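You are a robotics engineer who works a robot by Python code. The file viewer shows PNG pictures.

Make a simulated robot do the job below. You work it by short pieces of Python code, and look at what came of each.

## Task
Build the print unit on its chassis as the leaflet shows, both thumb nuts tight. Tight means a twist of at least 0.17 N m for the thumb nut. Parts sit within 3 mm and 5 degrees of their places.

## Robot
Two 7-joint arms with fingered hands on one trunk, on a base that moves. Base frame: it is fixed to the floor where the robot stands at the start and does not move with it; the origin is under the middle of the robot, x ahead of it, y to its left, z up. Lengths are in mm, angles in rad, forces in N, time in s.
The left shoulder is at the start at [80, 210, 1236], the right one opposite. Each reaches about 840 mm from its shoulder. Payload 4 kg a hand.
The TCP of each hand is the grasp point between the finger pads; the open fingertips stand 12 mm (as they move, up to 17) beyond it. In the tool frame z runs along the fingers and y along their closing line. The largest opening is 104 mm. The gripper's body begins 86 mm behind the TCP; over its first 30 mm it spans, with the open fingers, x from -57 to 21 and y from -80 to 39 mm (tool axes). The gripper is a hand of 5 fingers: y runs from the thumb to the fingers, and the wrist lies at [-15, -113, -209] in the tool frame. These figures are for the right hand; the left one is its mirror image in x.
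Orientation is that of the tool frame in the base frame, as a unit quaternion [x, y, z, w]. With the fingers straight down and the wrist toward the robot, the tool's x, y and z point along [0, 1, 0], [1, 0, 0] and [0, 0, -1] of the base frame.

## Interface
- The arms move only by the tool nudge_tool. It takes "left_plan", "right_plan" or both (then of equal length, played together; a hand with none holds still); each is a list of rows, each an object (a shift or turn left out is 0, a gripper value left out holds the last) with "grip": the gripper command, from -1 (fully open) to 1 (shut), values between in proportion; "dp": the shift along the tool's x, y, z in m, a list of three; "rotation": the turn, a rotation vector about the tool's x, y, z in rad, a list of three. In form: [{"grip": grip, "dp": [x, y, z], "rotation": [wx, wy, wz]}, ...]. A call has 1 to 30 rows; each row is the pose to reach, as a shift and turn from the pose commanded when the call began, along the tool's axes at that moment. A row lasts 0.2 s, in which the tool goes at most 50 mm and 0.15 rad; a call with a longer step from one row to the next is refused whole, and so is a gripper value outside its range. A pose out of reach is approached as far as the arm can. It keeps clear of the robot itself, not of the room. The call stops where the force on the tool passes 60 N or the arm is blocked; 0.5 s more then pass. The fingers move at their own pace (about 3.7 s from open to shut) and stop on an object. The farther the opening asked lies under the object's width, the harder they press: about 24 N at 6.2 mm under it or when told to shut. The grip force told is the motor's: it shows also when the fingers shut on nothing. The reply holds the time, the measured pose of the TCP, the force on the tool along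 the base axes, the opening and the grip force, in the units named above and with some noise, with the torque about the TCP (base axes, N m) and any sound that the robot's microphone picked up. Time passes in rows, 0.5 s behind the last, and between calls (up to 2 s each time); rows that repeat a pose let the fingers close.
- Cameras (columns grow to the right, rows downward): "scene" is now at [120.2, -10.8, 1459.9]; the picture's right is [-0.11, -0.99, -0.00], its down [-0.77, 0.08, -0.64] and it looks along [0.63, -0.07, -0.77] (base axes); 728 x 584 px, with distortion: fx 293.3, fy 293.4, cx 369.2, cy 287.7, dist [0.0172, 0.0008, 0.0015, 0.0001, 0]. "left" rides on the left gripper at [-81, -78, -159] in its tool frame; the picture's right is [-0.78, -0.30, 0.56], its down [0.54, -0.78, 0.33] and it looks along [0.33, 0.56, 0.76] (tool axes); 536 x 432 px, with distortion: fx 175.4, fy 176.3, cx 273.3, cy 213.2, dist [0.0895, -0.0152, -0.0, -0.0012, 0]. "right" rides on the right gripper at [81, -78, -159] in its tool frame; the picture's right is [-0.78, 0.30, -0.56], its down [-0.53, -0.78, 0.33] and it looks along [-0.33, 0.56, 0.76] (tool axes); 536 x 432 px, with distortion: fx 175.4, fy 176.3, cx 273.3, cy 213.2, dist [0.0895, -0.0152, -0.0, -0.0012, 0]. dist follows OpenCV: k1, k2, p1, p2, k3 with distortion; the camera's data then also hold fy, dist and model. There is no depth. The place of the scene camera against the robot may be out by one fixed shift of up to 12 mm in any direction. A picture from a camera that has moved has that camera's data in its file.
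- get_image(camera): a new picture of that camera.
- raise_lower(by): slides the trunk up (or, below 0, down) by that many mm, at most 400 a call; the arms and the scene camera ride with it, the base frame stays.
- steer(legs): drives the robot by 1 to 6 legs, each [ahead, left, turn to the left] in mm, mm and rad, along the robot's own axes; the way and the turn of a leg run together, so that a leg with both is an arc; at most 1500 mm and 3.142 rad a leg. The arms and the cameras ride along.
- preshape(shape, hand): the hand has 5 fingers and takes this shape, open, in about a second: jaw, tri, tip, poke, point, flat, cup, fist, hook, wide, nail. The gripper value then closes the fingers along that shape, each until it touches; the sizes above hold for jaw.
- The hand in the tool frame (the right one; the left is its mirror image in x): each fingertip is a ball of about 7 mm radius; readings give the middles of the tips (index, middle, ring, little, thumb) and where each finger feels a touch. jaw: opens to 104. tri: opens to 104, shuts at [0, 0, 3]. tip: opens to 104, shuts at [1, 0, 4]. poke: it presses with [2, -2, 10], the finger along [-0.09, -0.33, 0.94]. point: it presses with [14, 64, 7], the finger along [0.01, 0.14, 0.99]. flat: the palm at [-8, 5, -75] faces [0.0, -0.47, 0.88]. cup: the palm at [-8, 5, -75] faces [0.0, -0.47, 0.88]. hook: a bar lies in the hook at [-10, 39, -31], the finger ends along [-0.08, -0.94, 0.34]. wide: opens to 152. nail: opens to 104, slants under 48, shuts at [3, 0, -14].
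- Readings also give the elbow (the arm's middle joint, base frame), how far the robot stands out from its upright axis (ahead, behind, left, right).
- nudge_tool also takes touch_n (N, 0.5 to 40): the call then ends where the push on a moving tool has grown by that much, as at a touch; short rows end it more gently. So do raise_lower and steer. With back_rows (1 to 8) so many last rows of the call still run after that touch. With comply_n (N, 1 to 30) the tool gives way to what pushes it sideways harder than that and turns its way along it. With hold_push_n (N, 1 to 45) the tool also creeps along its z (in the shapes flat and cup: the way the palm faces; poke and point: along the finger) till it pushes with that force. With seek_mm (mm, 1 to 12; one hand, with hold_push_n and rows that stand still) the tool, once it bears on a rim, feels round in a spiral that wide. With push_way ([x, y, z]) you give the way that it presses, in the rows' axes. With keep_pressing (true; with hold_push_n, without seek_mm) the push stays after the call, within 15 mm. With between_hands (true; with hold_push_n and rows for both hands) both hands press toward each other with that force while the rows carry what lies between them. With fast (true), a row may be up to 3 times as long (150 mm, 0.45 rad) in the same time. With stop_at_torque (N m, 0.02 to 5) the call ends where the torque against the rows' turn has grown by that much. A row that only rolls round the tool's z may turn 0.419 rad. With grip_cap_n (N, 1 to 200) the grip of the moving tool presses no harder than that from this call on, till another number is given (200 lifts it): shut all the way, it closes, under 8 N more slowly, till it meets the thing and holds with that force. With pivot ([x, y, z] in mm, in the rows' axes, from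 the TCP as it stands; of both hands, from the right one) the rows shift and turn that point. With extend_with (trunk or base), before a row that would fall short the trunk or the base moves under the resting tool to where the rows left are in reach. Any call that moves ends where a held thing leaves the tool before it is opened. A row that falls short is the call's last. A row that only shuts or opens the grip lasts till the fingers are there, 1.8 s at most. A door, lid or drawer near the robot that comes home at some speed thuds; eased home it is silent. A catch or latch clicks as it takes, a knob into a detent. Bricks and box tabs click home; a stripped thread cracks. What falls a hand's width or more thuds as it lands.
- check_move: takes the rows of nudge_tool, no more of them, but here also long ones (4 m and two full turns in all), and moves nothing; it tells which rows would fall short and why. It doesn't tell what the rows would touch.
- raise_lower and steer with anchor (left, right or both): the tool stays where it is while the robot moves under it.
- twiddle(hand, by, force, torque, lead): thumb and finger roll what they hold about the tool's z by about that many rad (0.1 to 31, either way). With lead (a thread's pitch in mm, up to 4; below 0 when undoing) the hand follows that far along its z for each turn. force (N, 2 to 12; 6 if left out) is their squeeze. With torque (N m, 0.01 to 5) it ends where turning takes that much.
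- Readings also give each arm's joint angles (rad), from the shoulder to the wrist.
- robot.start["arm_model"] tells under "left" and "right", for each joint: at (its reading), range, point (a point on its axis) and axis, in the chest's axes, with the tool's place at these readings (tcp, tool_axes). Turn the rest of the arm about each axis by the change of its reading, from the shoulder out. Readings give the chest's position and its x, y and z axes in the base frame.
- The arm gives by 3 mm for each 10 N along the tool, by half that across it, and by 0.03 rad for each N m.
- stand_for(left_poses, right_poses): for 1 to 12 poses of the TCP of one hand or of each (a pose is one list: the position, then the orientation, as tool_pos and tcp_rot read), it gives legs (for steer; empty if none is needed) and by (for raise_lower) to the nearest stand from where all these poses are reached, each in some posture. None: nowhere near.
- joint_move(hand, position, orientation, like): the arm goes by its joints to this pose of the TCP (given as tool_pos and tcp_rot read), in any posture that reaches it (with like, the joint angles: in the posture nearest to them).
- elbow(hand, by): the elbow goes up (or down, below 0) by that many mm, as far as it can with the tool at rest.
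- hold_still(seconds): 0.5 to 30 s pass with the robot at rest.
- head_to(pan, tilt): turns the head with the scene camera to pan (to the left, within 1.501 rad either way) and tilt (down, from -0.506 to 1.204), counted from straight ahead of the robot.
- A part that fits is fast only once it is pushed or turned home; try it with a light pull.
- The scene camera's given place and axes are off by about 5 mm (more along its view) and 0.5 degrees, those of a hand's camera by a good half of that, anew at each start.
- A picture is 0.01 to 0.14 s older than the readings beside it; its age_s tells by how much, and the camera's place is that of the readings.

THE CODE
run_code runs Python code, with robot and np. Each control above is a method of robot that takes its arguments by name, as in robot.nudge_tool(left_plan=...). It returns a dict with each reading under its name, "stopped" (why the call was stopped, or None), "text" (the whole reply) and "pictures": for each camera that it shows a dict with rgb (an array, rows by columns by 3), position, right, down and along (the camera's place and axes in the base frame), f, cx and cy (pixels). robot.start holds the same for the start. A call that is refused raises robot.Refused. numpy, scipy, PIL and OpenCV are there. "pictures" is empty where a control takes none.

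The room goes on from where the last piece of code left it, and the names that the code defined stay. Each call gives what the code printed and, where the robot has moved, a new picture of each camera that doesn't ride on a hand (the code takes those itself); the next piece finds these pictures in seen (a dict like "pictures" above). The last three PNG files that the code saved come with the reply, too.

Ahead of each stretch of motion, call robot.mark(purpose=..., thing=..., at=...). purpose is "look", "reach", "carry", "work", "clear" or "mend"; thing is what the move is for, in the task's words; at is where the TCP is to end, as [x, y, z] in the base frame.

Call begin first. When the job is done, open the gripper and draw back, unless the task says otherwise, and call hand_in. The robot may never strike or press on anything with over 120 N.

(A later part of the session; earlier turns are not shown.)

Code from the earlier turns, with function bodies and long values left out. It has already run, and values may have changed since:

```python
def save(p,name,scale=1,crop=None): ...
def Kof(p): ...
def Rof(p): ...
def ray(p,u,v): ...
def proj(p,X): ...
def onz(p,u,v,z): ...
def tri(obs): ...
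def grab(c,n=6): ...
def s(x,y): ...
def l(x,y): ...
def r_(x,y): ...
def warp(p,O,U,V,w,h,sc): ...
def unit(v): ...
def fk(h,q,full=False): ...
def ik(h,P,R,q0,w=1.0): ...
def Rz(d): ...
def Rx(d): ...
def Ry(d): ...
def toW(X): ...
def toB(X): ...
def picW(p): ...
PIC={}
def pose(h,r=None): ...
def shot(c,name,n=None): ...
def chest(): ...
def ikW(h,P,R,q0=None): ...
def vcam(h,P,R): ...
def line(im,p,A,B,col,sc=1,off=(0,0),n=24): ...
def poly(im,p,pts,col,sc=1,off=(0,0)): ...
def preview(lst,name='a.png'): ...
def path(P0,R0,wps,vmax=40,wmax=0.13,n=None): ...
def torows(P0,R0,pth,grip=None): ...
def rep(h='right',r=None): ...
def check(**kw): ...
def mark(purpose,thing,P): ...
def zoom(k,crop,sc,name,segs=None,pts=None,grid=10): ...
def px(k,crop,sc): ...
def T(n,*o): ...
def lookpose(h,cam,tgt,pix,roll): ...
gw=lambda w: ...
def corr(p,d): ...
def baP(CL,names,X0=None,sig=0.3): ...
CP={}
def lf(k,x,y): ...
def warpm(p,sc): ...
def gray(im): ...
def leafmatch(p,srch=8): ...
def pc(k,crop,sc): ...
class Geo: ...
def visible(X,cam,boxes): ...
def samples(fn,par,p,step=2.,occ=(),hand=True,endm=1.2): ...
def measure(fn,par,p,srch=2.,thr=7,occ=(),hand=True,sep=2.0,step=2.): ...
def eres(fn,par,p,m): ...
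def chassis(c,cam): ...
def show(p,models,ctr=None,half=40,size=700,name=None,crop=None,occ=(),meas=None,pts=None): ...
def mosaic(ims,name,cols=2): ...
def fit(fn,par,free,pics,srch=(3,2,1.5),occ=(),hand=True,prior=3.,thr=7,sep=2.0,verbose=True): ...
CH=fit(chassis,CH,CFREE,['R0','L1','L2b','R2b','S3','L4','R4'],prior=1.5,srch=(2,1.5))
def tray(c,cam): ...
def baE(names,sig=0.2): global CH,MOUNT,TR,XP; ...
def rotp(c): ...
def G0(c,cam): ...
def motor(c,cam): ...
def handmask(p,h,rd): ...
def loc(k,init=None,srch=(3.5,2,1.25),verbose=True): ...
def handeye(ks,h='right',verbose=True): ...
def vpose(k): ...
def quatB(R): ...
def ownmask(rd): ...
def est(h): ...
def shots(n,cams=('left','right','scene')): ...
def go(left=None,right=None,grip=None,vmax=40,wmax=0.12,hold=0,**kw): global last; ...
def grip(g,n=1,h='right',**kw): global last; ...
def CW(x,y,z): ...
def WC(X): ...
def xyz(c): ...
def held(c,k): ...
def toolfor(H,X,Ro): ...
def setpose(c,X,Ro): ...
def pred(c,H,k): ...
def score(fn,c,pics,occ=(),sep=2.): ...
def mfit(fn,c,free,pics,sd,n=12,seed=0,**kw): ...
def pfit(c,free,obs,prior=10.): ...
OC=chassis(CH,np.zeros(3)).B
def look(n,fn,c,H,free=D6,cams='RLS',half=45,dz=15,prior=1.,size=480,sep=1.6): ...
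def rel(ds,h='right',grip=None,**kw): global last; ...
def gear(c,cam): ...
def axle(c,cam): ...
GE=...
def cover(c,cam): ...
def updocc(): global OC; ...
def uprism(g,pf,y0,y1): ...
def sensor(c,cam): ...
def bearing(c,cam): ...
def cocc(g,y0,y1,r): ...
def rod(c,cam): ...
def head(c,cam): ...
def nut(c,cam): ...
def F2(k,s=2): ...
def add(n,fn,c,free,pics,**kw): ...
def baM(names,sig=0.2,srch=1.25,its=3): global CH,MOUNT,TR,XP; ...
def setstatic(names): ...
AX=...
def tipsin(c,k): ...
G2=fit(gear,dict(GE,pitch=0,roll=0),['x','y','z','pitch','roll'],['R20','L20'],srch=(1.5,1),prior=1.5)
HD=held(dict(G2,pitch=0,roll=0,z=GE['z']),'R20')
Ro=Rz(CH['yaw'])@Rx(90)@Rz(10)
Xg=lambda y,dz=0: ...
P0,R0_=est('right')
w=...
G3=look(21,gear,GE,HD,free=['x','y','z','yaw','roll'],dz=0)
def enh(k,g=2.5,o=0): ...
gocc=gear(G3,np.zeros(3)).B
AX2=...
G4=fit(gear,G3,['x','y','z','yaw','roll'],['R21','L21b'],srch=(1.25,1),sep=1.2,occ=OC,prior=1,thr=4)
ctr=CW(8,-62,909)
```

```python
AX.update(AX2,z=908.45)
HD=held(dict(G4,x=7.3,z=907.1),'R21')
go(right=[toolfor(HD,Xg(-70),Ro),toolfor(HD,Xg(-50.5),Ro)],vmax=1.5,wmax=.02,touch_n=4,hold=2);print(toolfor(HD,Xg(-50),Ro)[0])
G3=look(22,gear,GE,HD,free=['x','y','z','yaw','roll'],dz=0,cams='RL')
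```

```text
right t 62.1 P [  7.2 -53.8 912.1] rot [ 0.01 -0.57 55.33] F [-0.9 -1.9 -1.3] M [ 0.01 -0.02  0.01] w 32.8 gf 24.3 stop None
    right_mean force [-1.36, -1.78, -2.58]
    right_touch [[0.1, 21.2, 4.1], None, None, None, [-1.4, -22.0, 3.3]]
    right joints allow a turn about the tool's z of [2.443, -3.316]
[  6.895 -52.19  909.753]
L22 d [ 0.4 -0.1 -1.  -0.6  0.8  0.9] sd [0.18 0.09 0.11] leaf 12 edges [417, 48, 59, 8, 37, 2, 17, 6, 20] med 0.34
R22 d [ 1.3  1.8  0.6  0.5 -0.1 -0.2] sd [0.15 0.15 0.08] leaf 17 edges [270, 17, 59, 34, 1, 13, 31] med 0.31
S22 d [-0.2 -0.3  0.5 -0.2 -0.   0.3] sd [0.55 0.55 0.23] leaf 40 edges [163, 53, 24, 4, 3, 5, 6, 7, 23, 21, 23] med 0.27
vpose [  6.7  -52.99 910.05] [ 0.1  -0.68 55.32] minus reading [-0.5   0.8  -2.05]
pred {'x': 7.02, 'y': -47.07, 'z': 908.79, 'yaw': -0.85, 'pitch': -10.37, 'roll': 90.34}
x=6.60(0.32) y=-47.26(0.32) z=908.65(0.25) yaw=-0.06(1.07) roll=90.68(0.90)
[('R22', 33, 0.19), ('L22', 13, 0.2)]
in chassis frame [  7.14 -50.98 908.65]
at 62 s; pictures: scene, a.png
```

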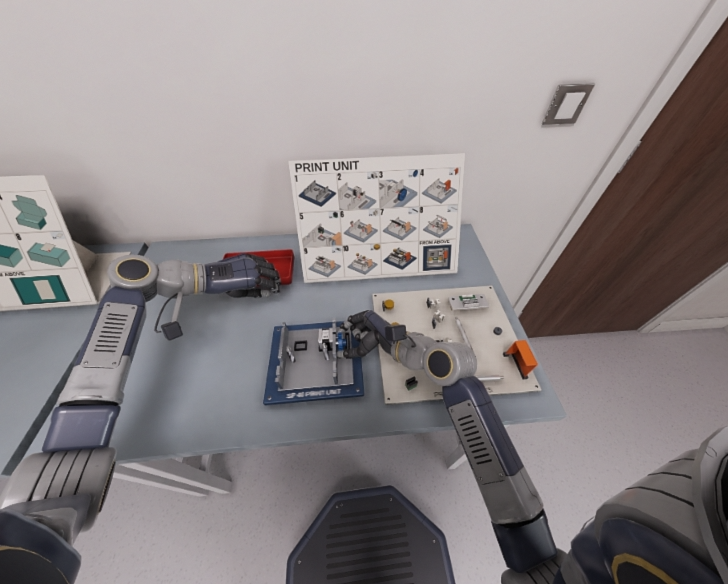

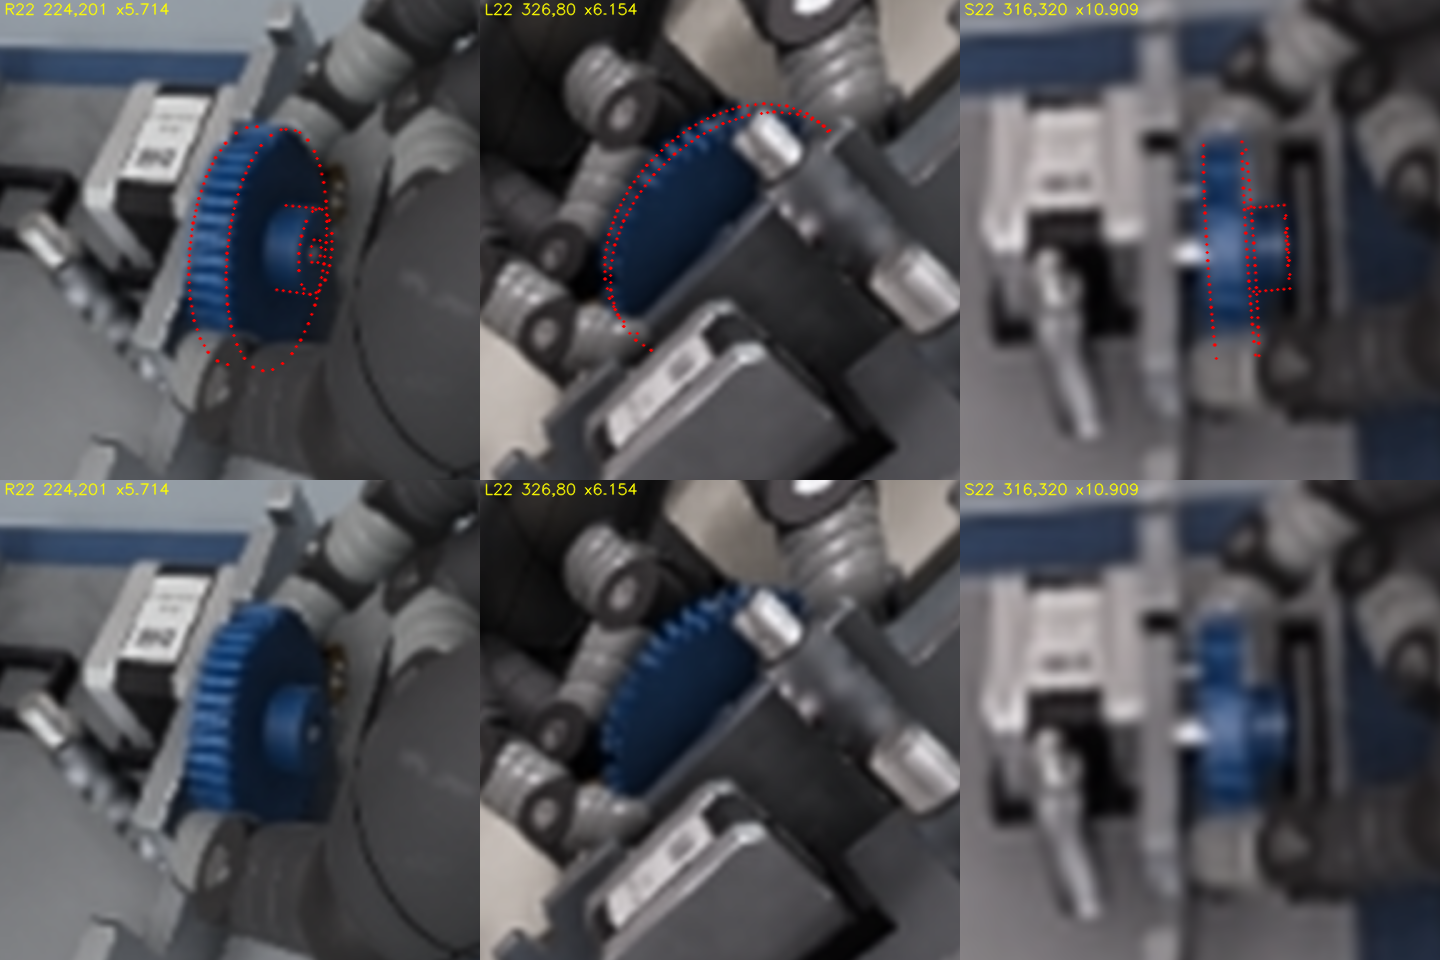

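```python
mark('work','blue gear',est('right')[0]+[0,1.5,0])
rel([[-.1,1,-.3],[-.2,2,-.5],[-.2,3,-.7],[-.2,4,-1],[-.2,4,-1],[-.2,4,-1]],touch_n=15)
G3=look(23,gear,GE,HD,free=['x','y','z','yaw','roll'],dz=0,cams='RL')
```

```text
right t 64.3 P [ -2.7 -46.7 914.6] rot [ 0.33  0.6  55.25] F [-10.7  -2.9   0.7] M [-0.13  0.05  0.09] w 14.3 gf 23.8 stop stopped in row 6 (right hand): the force on the tool changed by as much as was asked; the commanded pose now lies on the row's line, as far along as the tool got
    right_mean force [-9.75, -1.68, 0.28]
    right_touch [[-0.9, 11.9, -22.3], [-5.4, 15.2, -26.1], None, None, [-3.7, -14.1, 6.7]]
    right joints allow a turn about the tool's z of [2.443, -3.316]
    stopped in row 6 (right hand) the force on the tool changed by as much as was asked; the commanded pose now lies on the row's line, as far along as the tool got
L23 d [ 0.3  0.6 -0.6  0.3  0.7  1.8] sd [0.18 0.1  0.12] leaf 12 edges [418, 45, 62, 8, 36, 1, 6, 20, 8] med 0.32
R23 d [ 1.   1.7  1.4 -0.   0.2 -1.2] sd [0.19 0.17 0.09] leaf 15 edges [207, 16, 47, 18, 30, 5] med 0.26
S23 d [-0.2 -0.4  0.5 -0.3  0.1  0.3] sd [0.56 0.56 0.23] leaf 40 edges [159, 52, 24, 4, 3, 5, 7, 7, 24, 22, 23] med 0.26
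vpose [ -2.43 -46.64 911.84] [ 0.43  0.65 55.26] minus reading [ 0.28  0.07 -2.76]
pred {'x': -2.25, 'y': -40.72, 'z': 910.56, 'yaw': 0.44, 'pitch': -9.89, 'roll': 90.28}
x=-1.05(0.33) y=-40.35(0.39) z=910.23(0.33) yaw=-3.29(1.16) roll=90.06(0.95)
[('R23', 17, 0.22), ('L23', 12, 0.43)]
in chassis frame [ -0.59 -44.17 910.23]
at 68 s; pictures: scene, a.png
```

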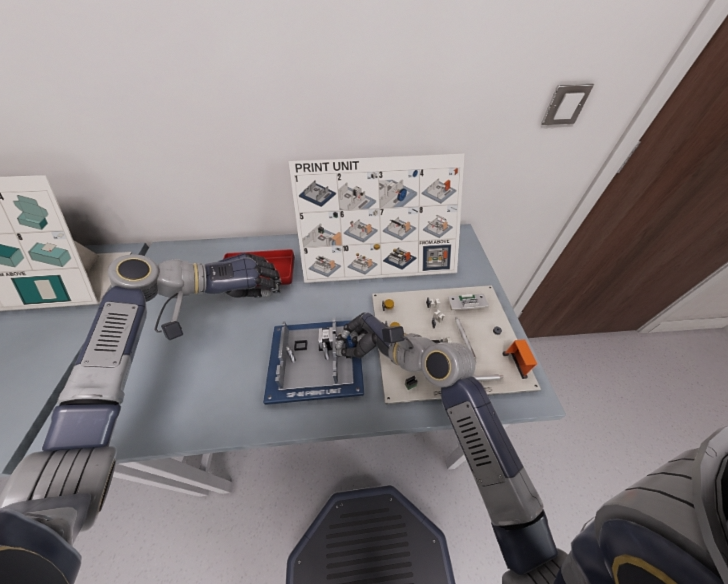

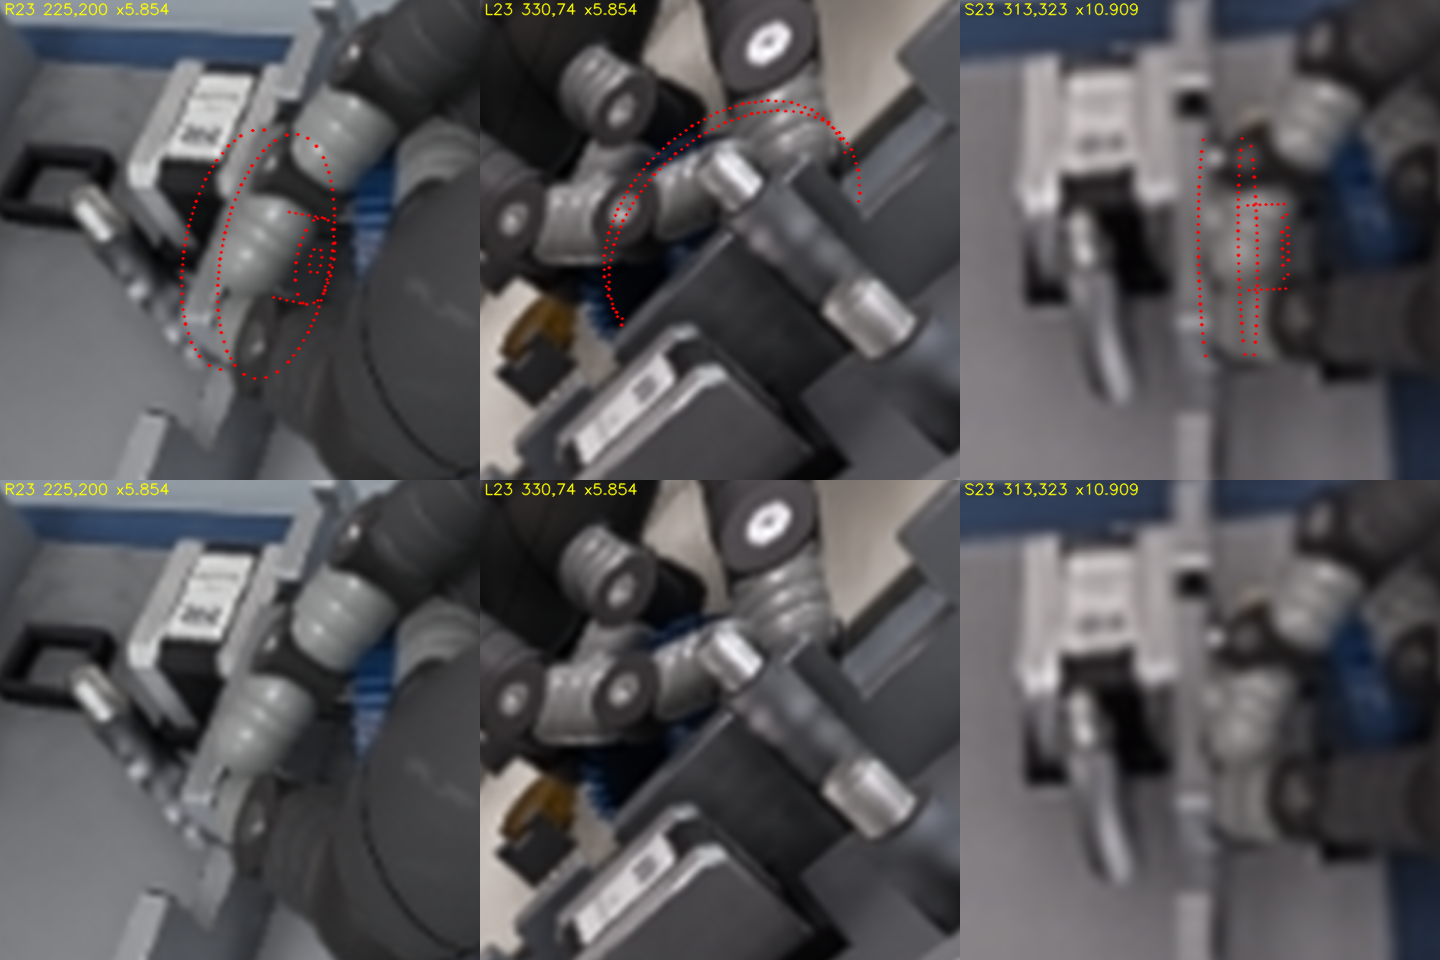

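```python
last=robot.hold_still(seconds=0.5);rep();print(last['right_fingertips'])
shots(24)
P_,R_=vpose('R24')
for t in last['right_touch']:
    if t: print('touch',WC(P_+R_@t))
print(WC(np.array(last['right_fingertips'])@R_.T+P_))
ctr=CW(8,-65,905)
mosaic([show(enh(k,1.7),[(axle,AX)],ctr,45,700) for k in['R24','L24','S24']],'a.png')
```

```text
right t 70.1 P [ -2.7 -46.7 914.6] rot [ 0.47  0.68 55.26] F [-10.6  -3.3   0.3] M [-0.07  0.05  0.09] w 14.0 gf 24.2 stop None
    right_mean force [-11.46, 1.43, 0.36]
    right_touch [[-1.1, 11.9, -21.3], [-5.6, 14.9, -27.9], None, None, [-2.8, -15.1, 8.8]]
[[4.3, -6.0, -5.2], [-7.8, -1.8, -58.8], [-24.8, -3.1, -66.1], [-36.8, -6.3, -70.5], [-4.1, -14.3, 0.2]]
L24 d [ 0.3  0.6 -0.7  0.3  0.8  1.9] sd [0.18 0.1  0.12] leaf 12 edges [416, 45, 62, 8, 36, 1, 6, 20, 8] med 0.32
R24 d [ 1.   1.7  1.4 -0.   0.2 -1.3] sd [0.19 0.17 0.09] leaf 15 edges [208, 16, 46, 18, 30, 5] med 0.28
S24 d [-0.2 -0.3  0.5 -0.2  0.1  0.2] sd [0.56 0.55 0.23] leaf 40 edges [159, 52, 24, 4, 3, 4, 5, 7, 24, 22, 23] med 0.26
vpose [ -2.45 -46.64 911.84] [ 0.43  0.65 55.26] minus reading [ 0.26  0.07 -2.76]
touch [ 10.447 -68.295 923.067]
touch [ 13.65  -76.204 923.129]
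touch [-17.157 -45.226 904.526]
[[  -7.865  -52.45   918.335]
 [  -2.36  -103.268  938.933]
 [  -3.262 -118.982  929.123]
 [  -6.196 -129.514  921.77 ]
 [ -16.156  -53.011  908.358]]
at 73 s; pictures: scene, a.png
```

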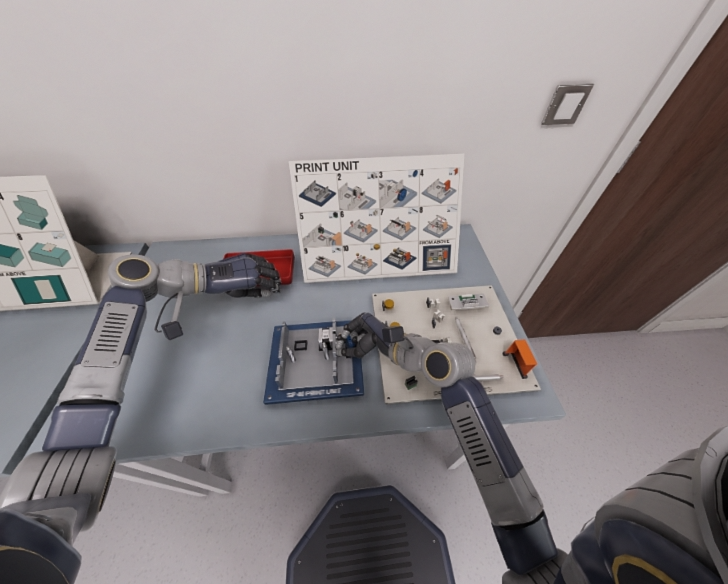

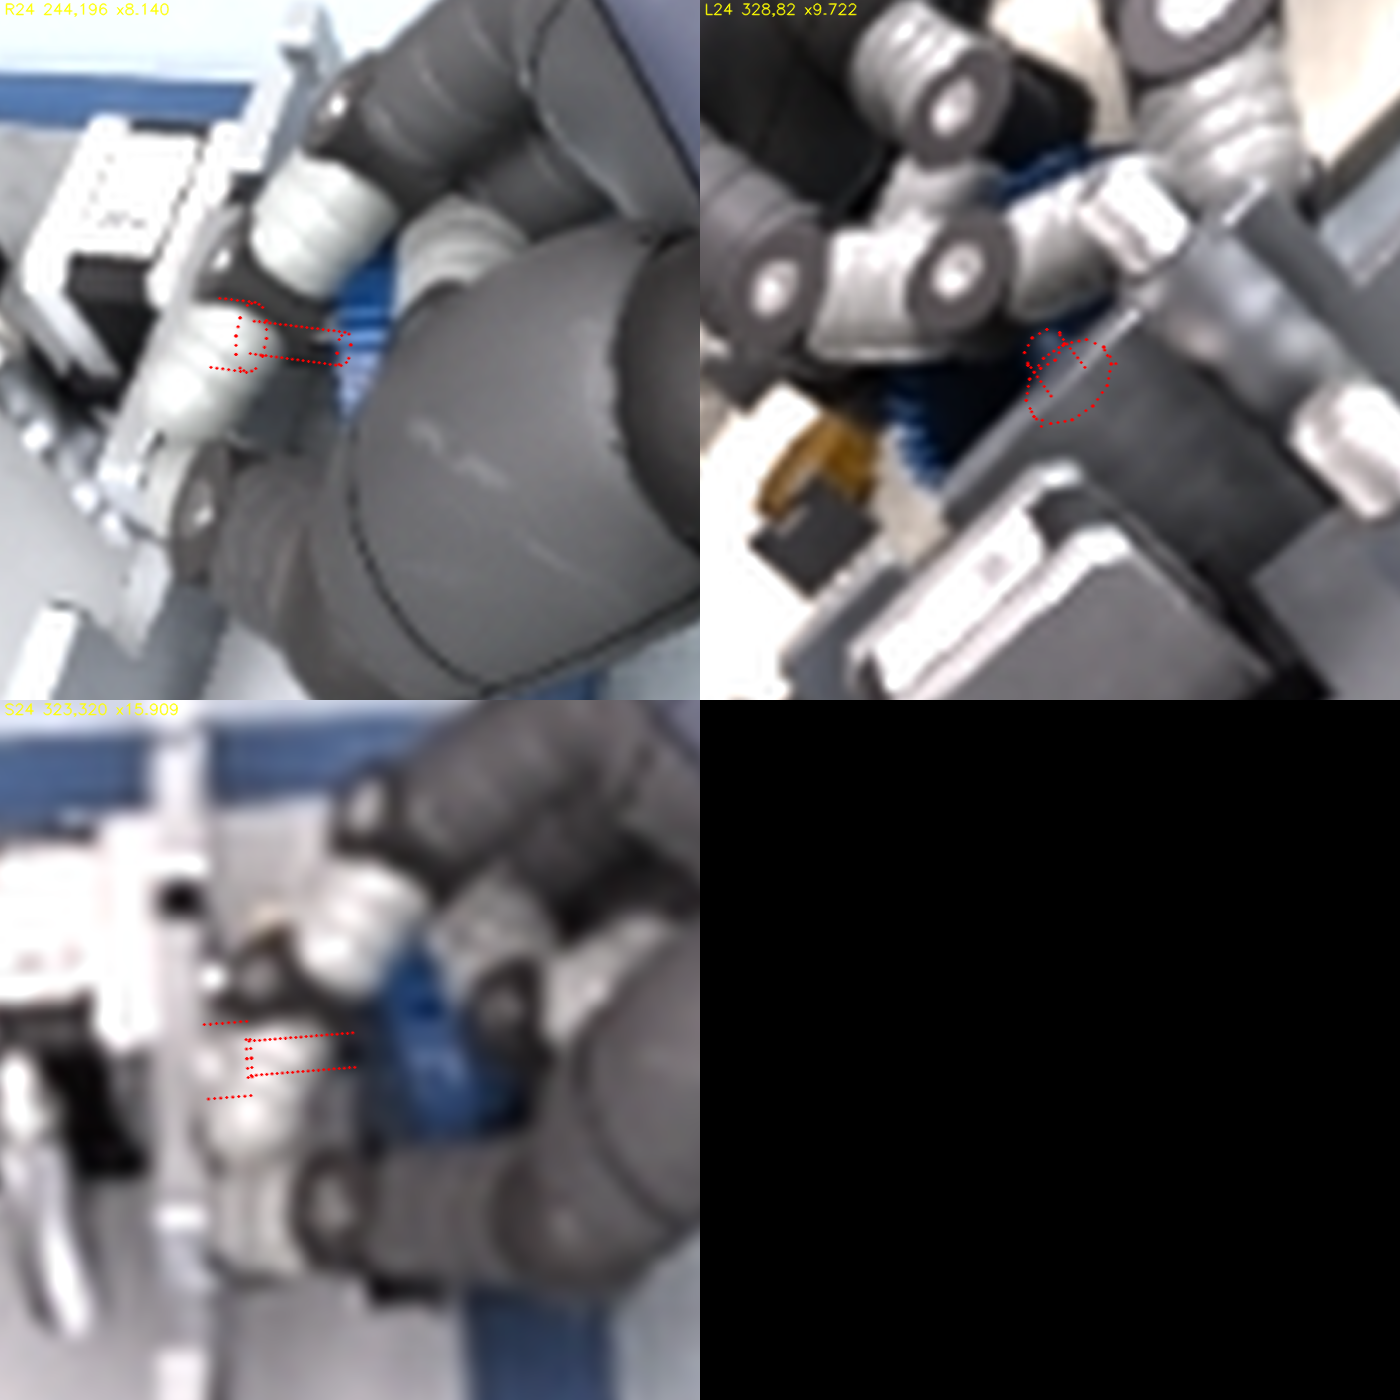

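```python
def blue(k):
    im=CP[k]['rgb'].astype(float)+4;v=np.clip(((im[...,2]-im[...,0])/(im[...,2]+im[...,0]))*400,0,255);p=dict(CP[k]);p['rgb']=np.repeat(v[...,None],3,2).astype(np.uint8);p['mask']=None;return p
shot('left','L24b',60);CP['L24b']=dict(CP['L24'],rgb=PIC['L24b']['rgb'],name='L24b')
G5=setpose(GE,CW(4,-67,902.5),Rz(8)@Rx(90))
mosaic([show(p,[(gear,G5)],ctr,36,480,occ=OC) for p in[enh('R24',2),enh('L24b',2.5),enh('S24',2),blue('R24'),blue('L24b'),blue('S24')]],'a.png',3)
```

```text
at 76 s; pictures: a.png
```

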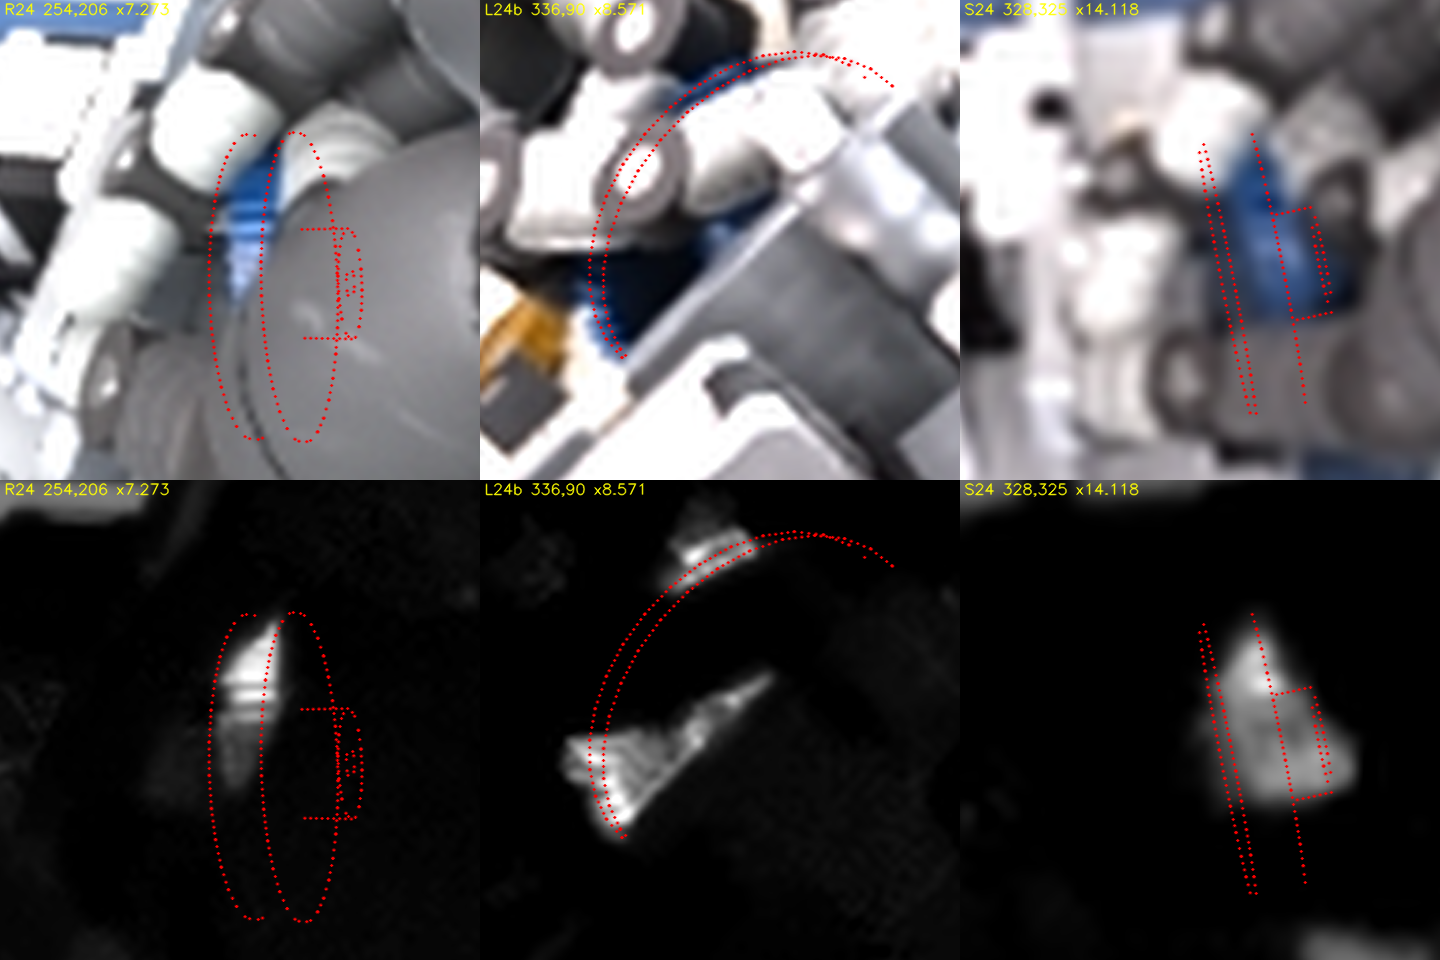

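```python
mark('mend','blue gear',est('right')[0])
def peek(n,ctr,half=40,models=(),g=1.8):
    shots(n);P_,R_=vpose('R%s'%n)
    print('touch',[WC(P_+R_@t).round(1).tolist() if t else None for t in last.get('right_touch') or []]);print('tips',WC(np.array(last['right_fingertips'])@R_.T+P_).round(1).tolist(),last['right_fingertips'])
    mosaic([show(enh(x+str(n),g),ms,ctr,half,480,occ=OC) for ms in(models,[]) for x in'RLS'],'a.png',3)
grip(1,4,grip_cap_n=6)
peek(25,ctr,40,[(gear,G5)])
```

```text
right t 77.3 P [  0.6 -47.8 914.8] rot [ 0.45  0.16 55.5 ] F [-7.7 -4.5  3.4] M [-0.08 -0.01  0.  ] w 19.8 gf 6.8 stop None
    right_mean force [-9.34, -0.55, 2.12]
    right_touch [[-1.3, 3.3, 2.2], [-6.4, 15.8, -27.1], None, None, [-0.6, -19.4, 10.1]]
    right joints allow a turn about the tool's z of [2.443, -3.316]
[2.9, -0.2, -1.3] [-2.2, -16.9, 2.2]
L25 d [ 0.1  0.5 -0.7  0.2  0.6  1.9] sd [0.17 0.1  0.12] leaf 12 edges [414, 47, 63, 8, 38, 2, 6, 6, 20, 6] med 0.29
R25 d [ 1.8  2.2  0.4  0.8  0.8 -0.6] sd [0.2  0.18 0.1 ] leaf 15 edges [213, 15, 47, 29, 4, 30] med 0.27
S25 d [-0.1 -0.1  0.4  0.  -0.   0.3] sd [0.55 0.54 0.23] leaf 40 edges [158, 52, 24, 4, 3, 5, 8, 7, 24, 23, 23] med 0.25
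vpose [  0.21 -49.03 914.24] [ 0.47  0.09 55.49] minus reading [-0.37 -1.21 -0.56]
touch [[4.1, -51.7, 911.9], [17.0, -78.5, 924.4], None, None, [-18.7, -45.2, 907.9]]
tips [[0.5, -52.3, 917.4], [-0.2, -105.7, 941.1], [-1.2, -121.4, 931.2], [-4.2, -131.9, 923.8], [-16.1, -52.6, 911.1]] [[2.9, -0.2, -1.3], [-7.8, -1.8, -58.8], [-24.8, -3.1, -66.1], [-36.8, -6.3, -70.5], [-2.2, -16.9, 2.2]]
at 78 s; pictures: scene, a.png
```

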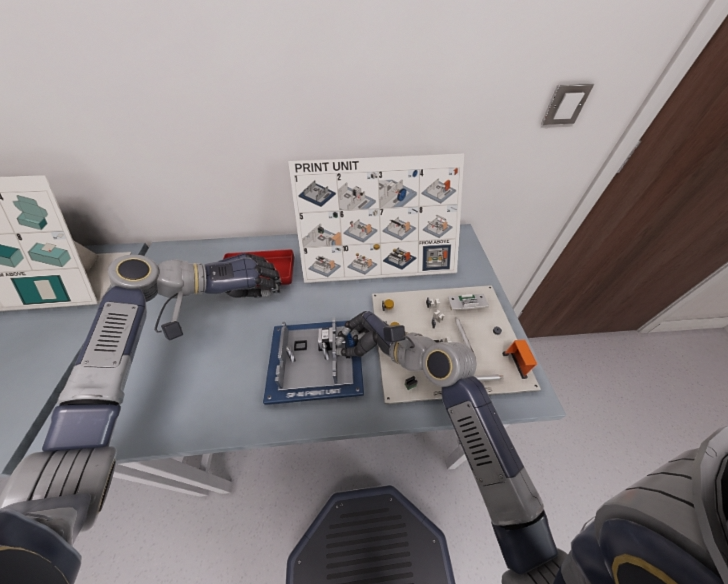

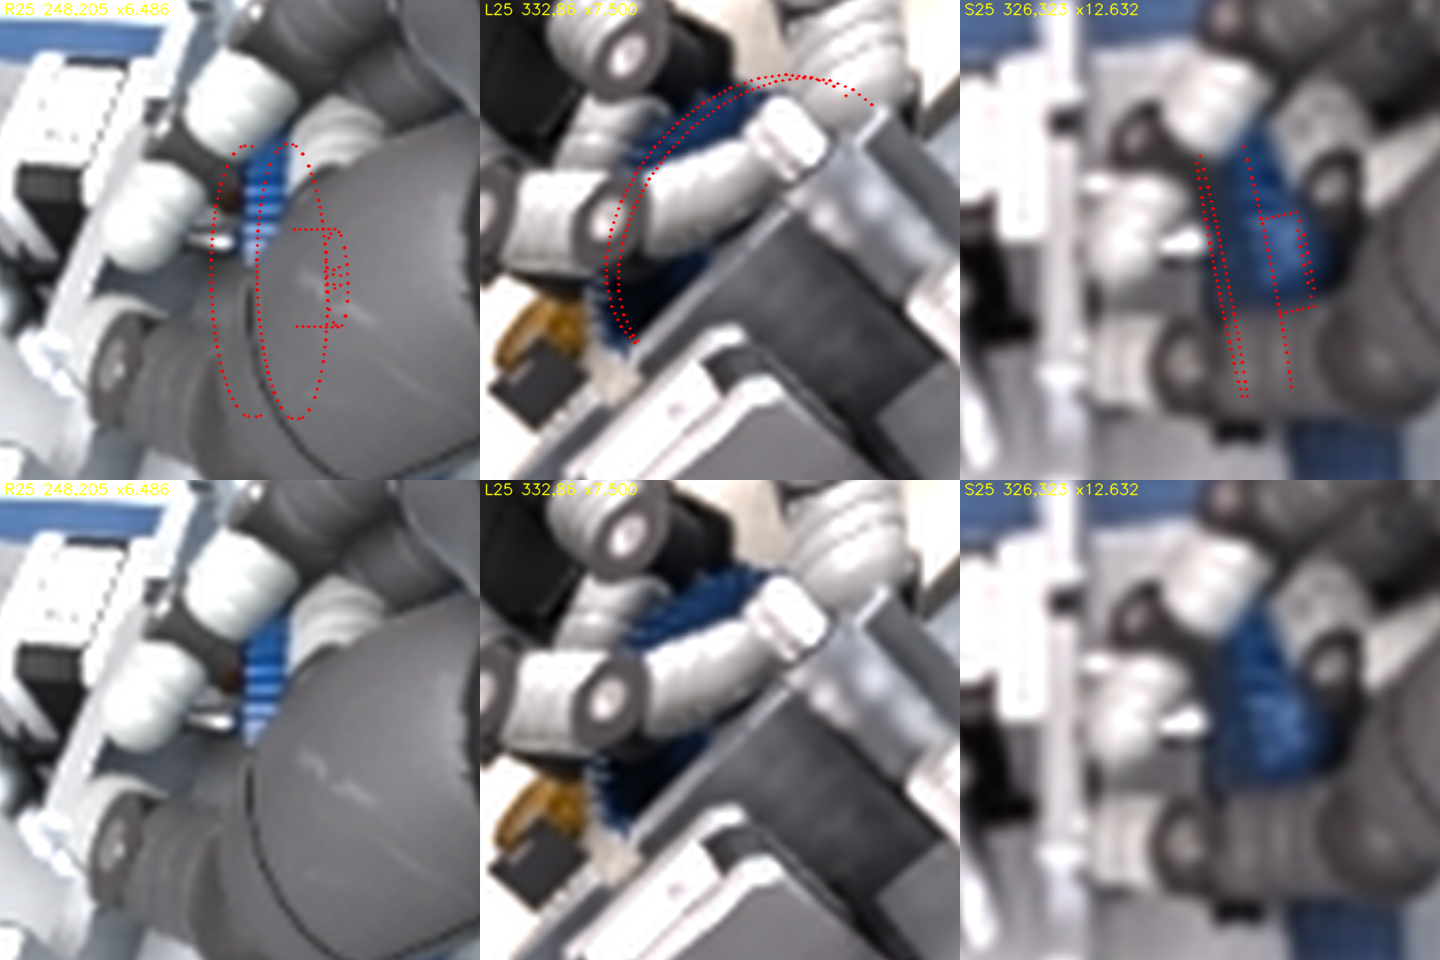

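```python
rel([[-.5,-.4,0],[-1,-.8,0],[-1.5,-1,0],[-1.5,-1,0]],grip=gw(32))
peek(26,ctr,40,[(gear,G5)])
```

```text
right t 80.5 P [ -6.3 -51.1 920.9] rot [ 0.67  0.17 55.94] F [-21.1 -11.9  11.8] M [-0.02  0.03 -0.03] w 28.5 gf 0.2 stop None
    right_touch [[-3.1, 10.2, 6.6], None, None, None, None]
    right joints allow a turn about the tool's z of [2.443, -3.316]
L26 d [-1.4  0.5 -0.1  0.2  0.1  1.3] sd [0.17 0.1  0.12] leaf 12 edges [435, 46, 61, 8, 38, 3, 3, 6, 6, 20, 11] med 0.33
R26 d [1.1 1.5 0.3 2.3 0.  1. ] sd [0.19 0.17 0.1 ] leaf 17 edges [186, 17, 46, 36, 3, 24, 31] med 0.27
S26 d [-0.1 -0.3  0.4 -0.2 -0.1  0.3] sd [0.57 0.55 0.23] leaf 40 edges [155, 51, 24, 3, 4, 4, 6, 7, 25, 23, 22] med 0.24
vpose [ -6.63 -51.49 918.14] [ 0.7   0.13 55.73] minus reading [-0.34 -0.35 -2.76]
touch [[4.1, -51.5, 912.0], None, None, None, None]
tips [[4.0, -54.2, 920.5], [-9.8, -98.7, 937.8], [-11.8, -114.2, 929.2], [-13.5, -127.0, 922.2], [-30.0, -53.9, 916.6]] [[2.4, 10.1, -0.5], [-8.1, -4.5, -46.8], [-23.9, -6.9, -54.8], [-36.8, -8.9, -61.4], [0.0, -23.9, 2.4]]
at 81 s; pictures: scene, a.png
```

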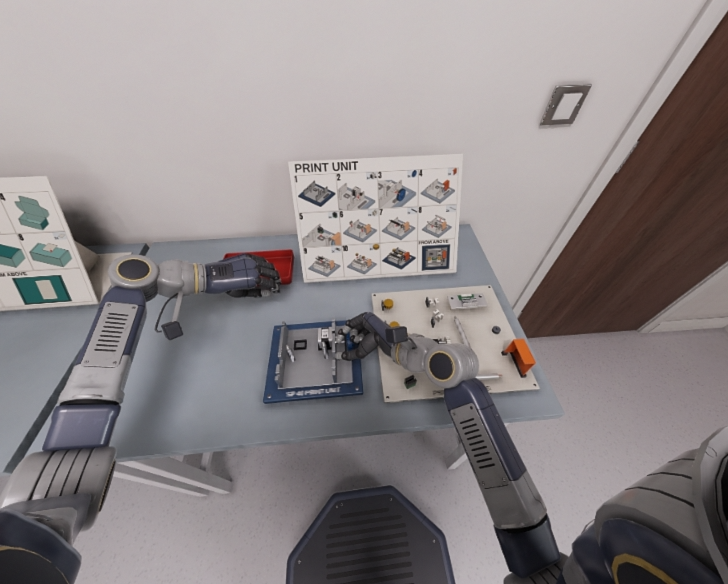

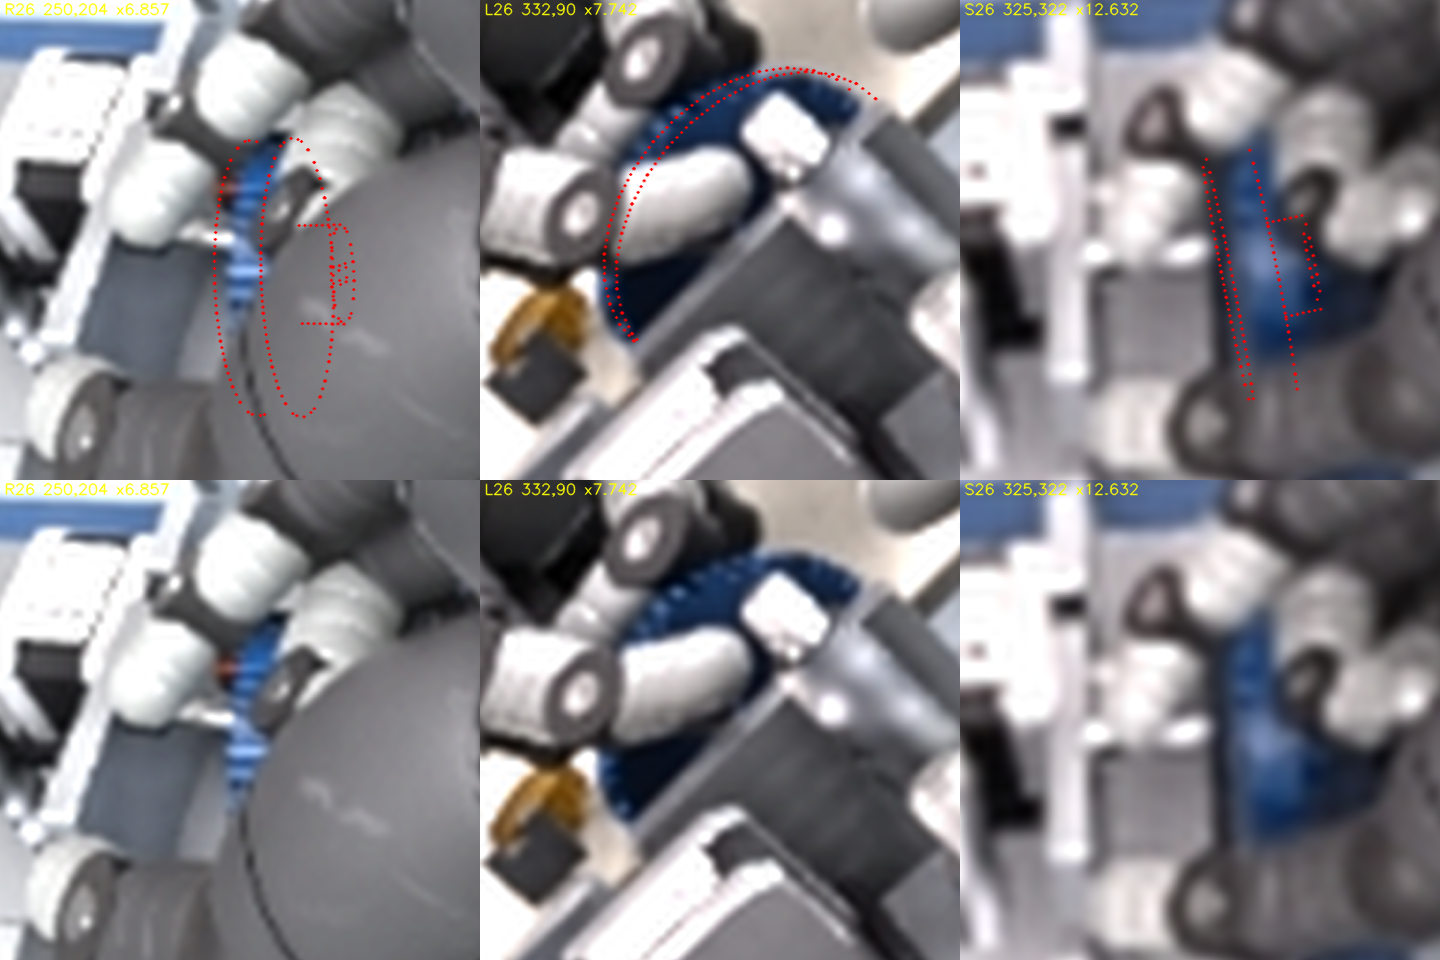

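```python
rel([[-3,-.5,2],[-6,-1,4],[-9,-1.5,6],[-11,-1.5,8],[-12,-1.5,10],[-12,-1.5,12],[-12,-1.5,15],[-12,-1.5,18],[-12,-1.5,18]])
peek(27,ctr,40,[(gear,G5)])
```

```text
right t 82.8 P [-11.5 -48.5 931.2] rot [ 0.47  0.14 55.36] F [-0.4 -0.7 -0.9] M [ 0.02  0.03 -0.04] w 29.4 gf 0.0 stop None
    right joints allow a turn about the tool's z of [2.269, -3.491]
L27 d [-0.2  0.  -1.3 -1.   1.4  1.1] sd [0.18 0.1  0.12] leaf 12 edges [419, 43, 63, 8, 6, 27, 3, 5, 10, 8, 21, 20] med 0.34
R27 d [0.9 1.6 0.2 1.7 1.2 0.2] sd [0.25 0.18 0.13] leaf 18 edges [152, 18, 24, 33, 12, 37, 3, 30] med 0.34
S27 d [-0.2 -0.5  0.7 -0.4 -0.   0.2] sd [0.57 0.58 0.24] leaf 40 edges [154, 51, 25, 4, 4, 1, 4, 7, 23, 23, 23] med 0.26
vpose [-11.88 -48.08 928.75] [ 0.44  0.04 55.45] minus reading [-0.34  0.44 -2.45]
touch []
tips [[11.6, -48.3, 926.3], [-15.2, -95.2, 948.6], [-17.3, -110.8, 940.1], [-17.7, -124.1, 934.3], [-35.3, -50.4, 927.2]] [[-0.3, 23.0, 4.2], [-8.1, -4.5, -46.8], [-23.9, -6.9, -54.8], [-36.2, -7.6, -62.5], [0.0, -23.9, 2.4]]
at 83 s; pictures: scene, a.png
```

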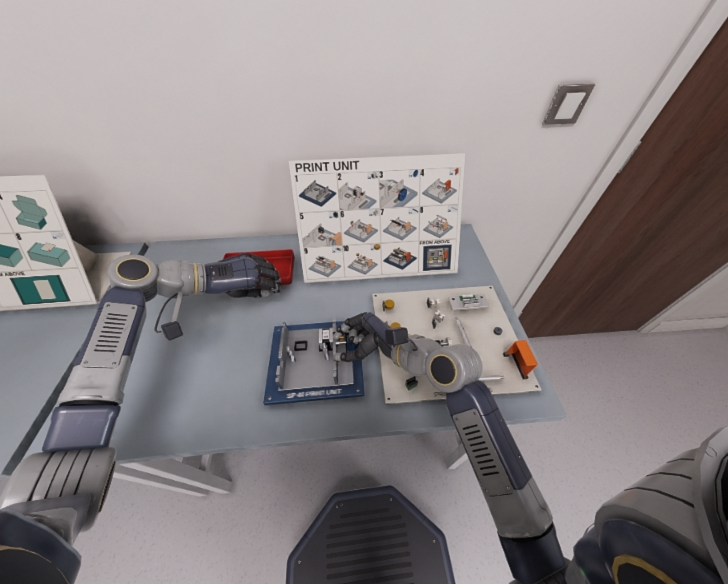

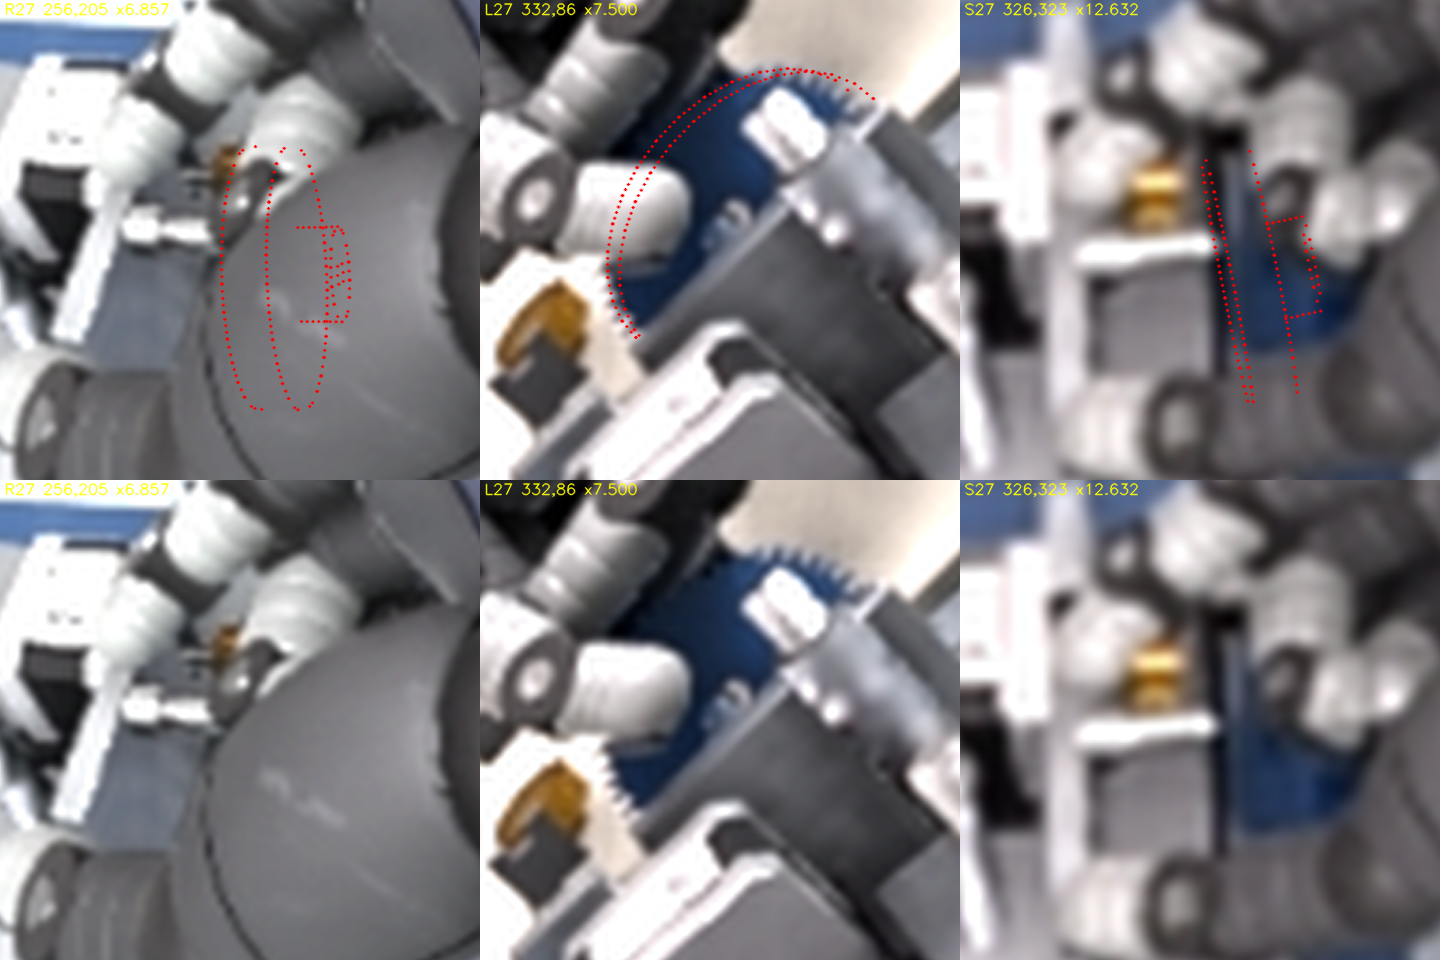

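```python
shot('left','L27b',60);CP['L27b']=dict(CP['L27'],rgb=PIC['L27b']['rgb'],name='L27b')
shot('scene','S27b',12);CP['S27b']=dict(CP['S27'],rgb=PIC['S27b']['rgb'],name='S27b')
def gpose(x,yb,zb,th,yaw=0):
    R=Rz(CH['yaw']+yaw)@Rx(90+th);return setpose(GE,CW(x,yb,zb)+R@[0,21,-7.4],R)
G5=gpose(3,-73,881,30,3)
c2=CW(5,-85,900)
mosaic([show(p,ms,c2,45,700,occ=OC) for ms in([(gear,G5)],[]) for p in[enh('L27b',2.5),enh('S27b',2.2)]],'a.png',2)
```

```text
at 83 s; pictures: a.png
```

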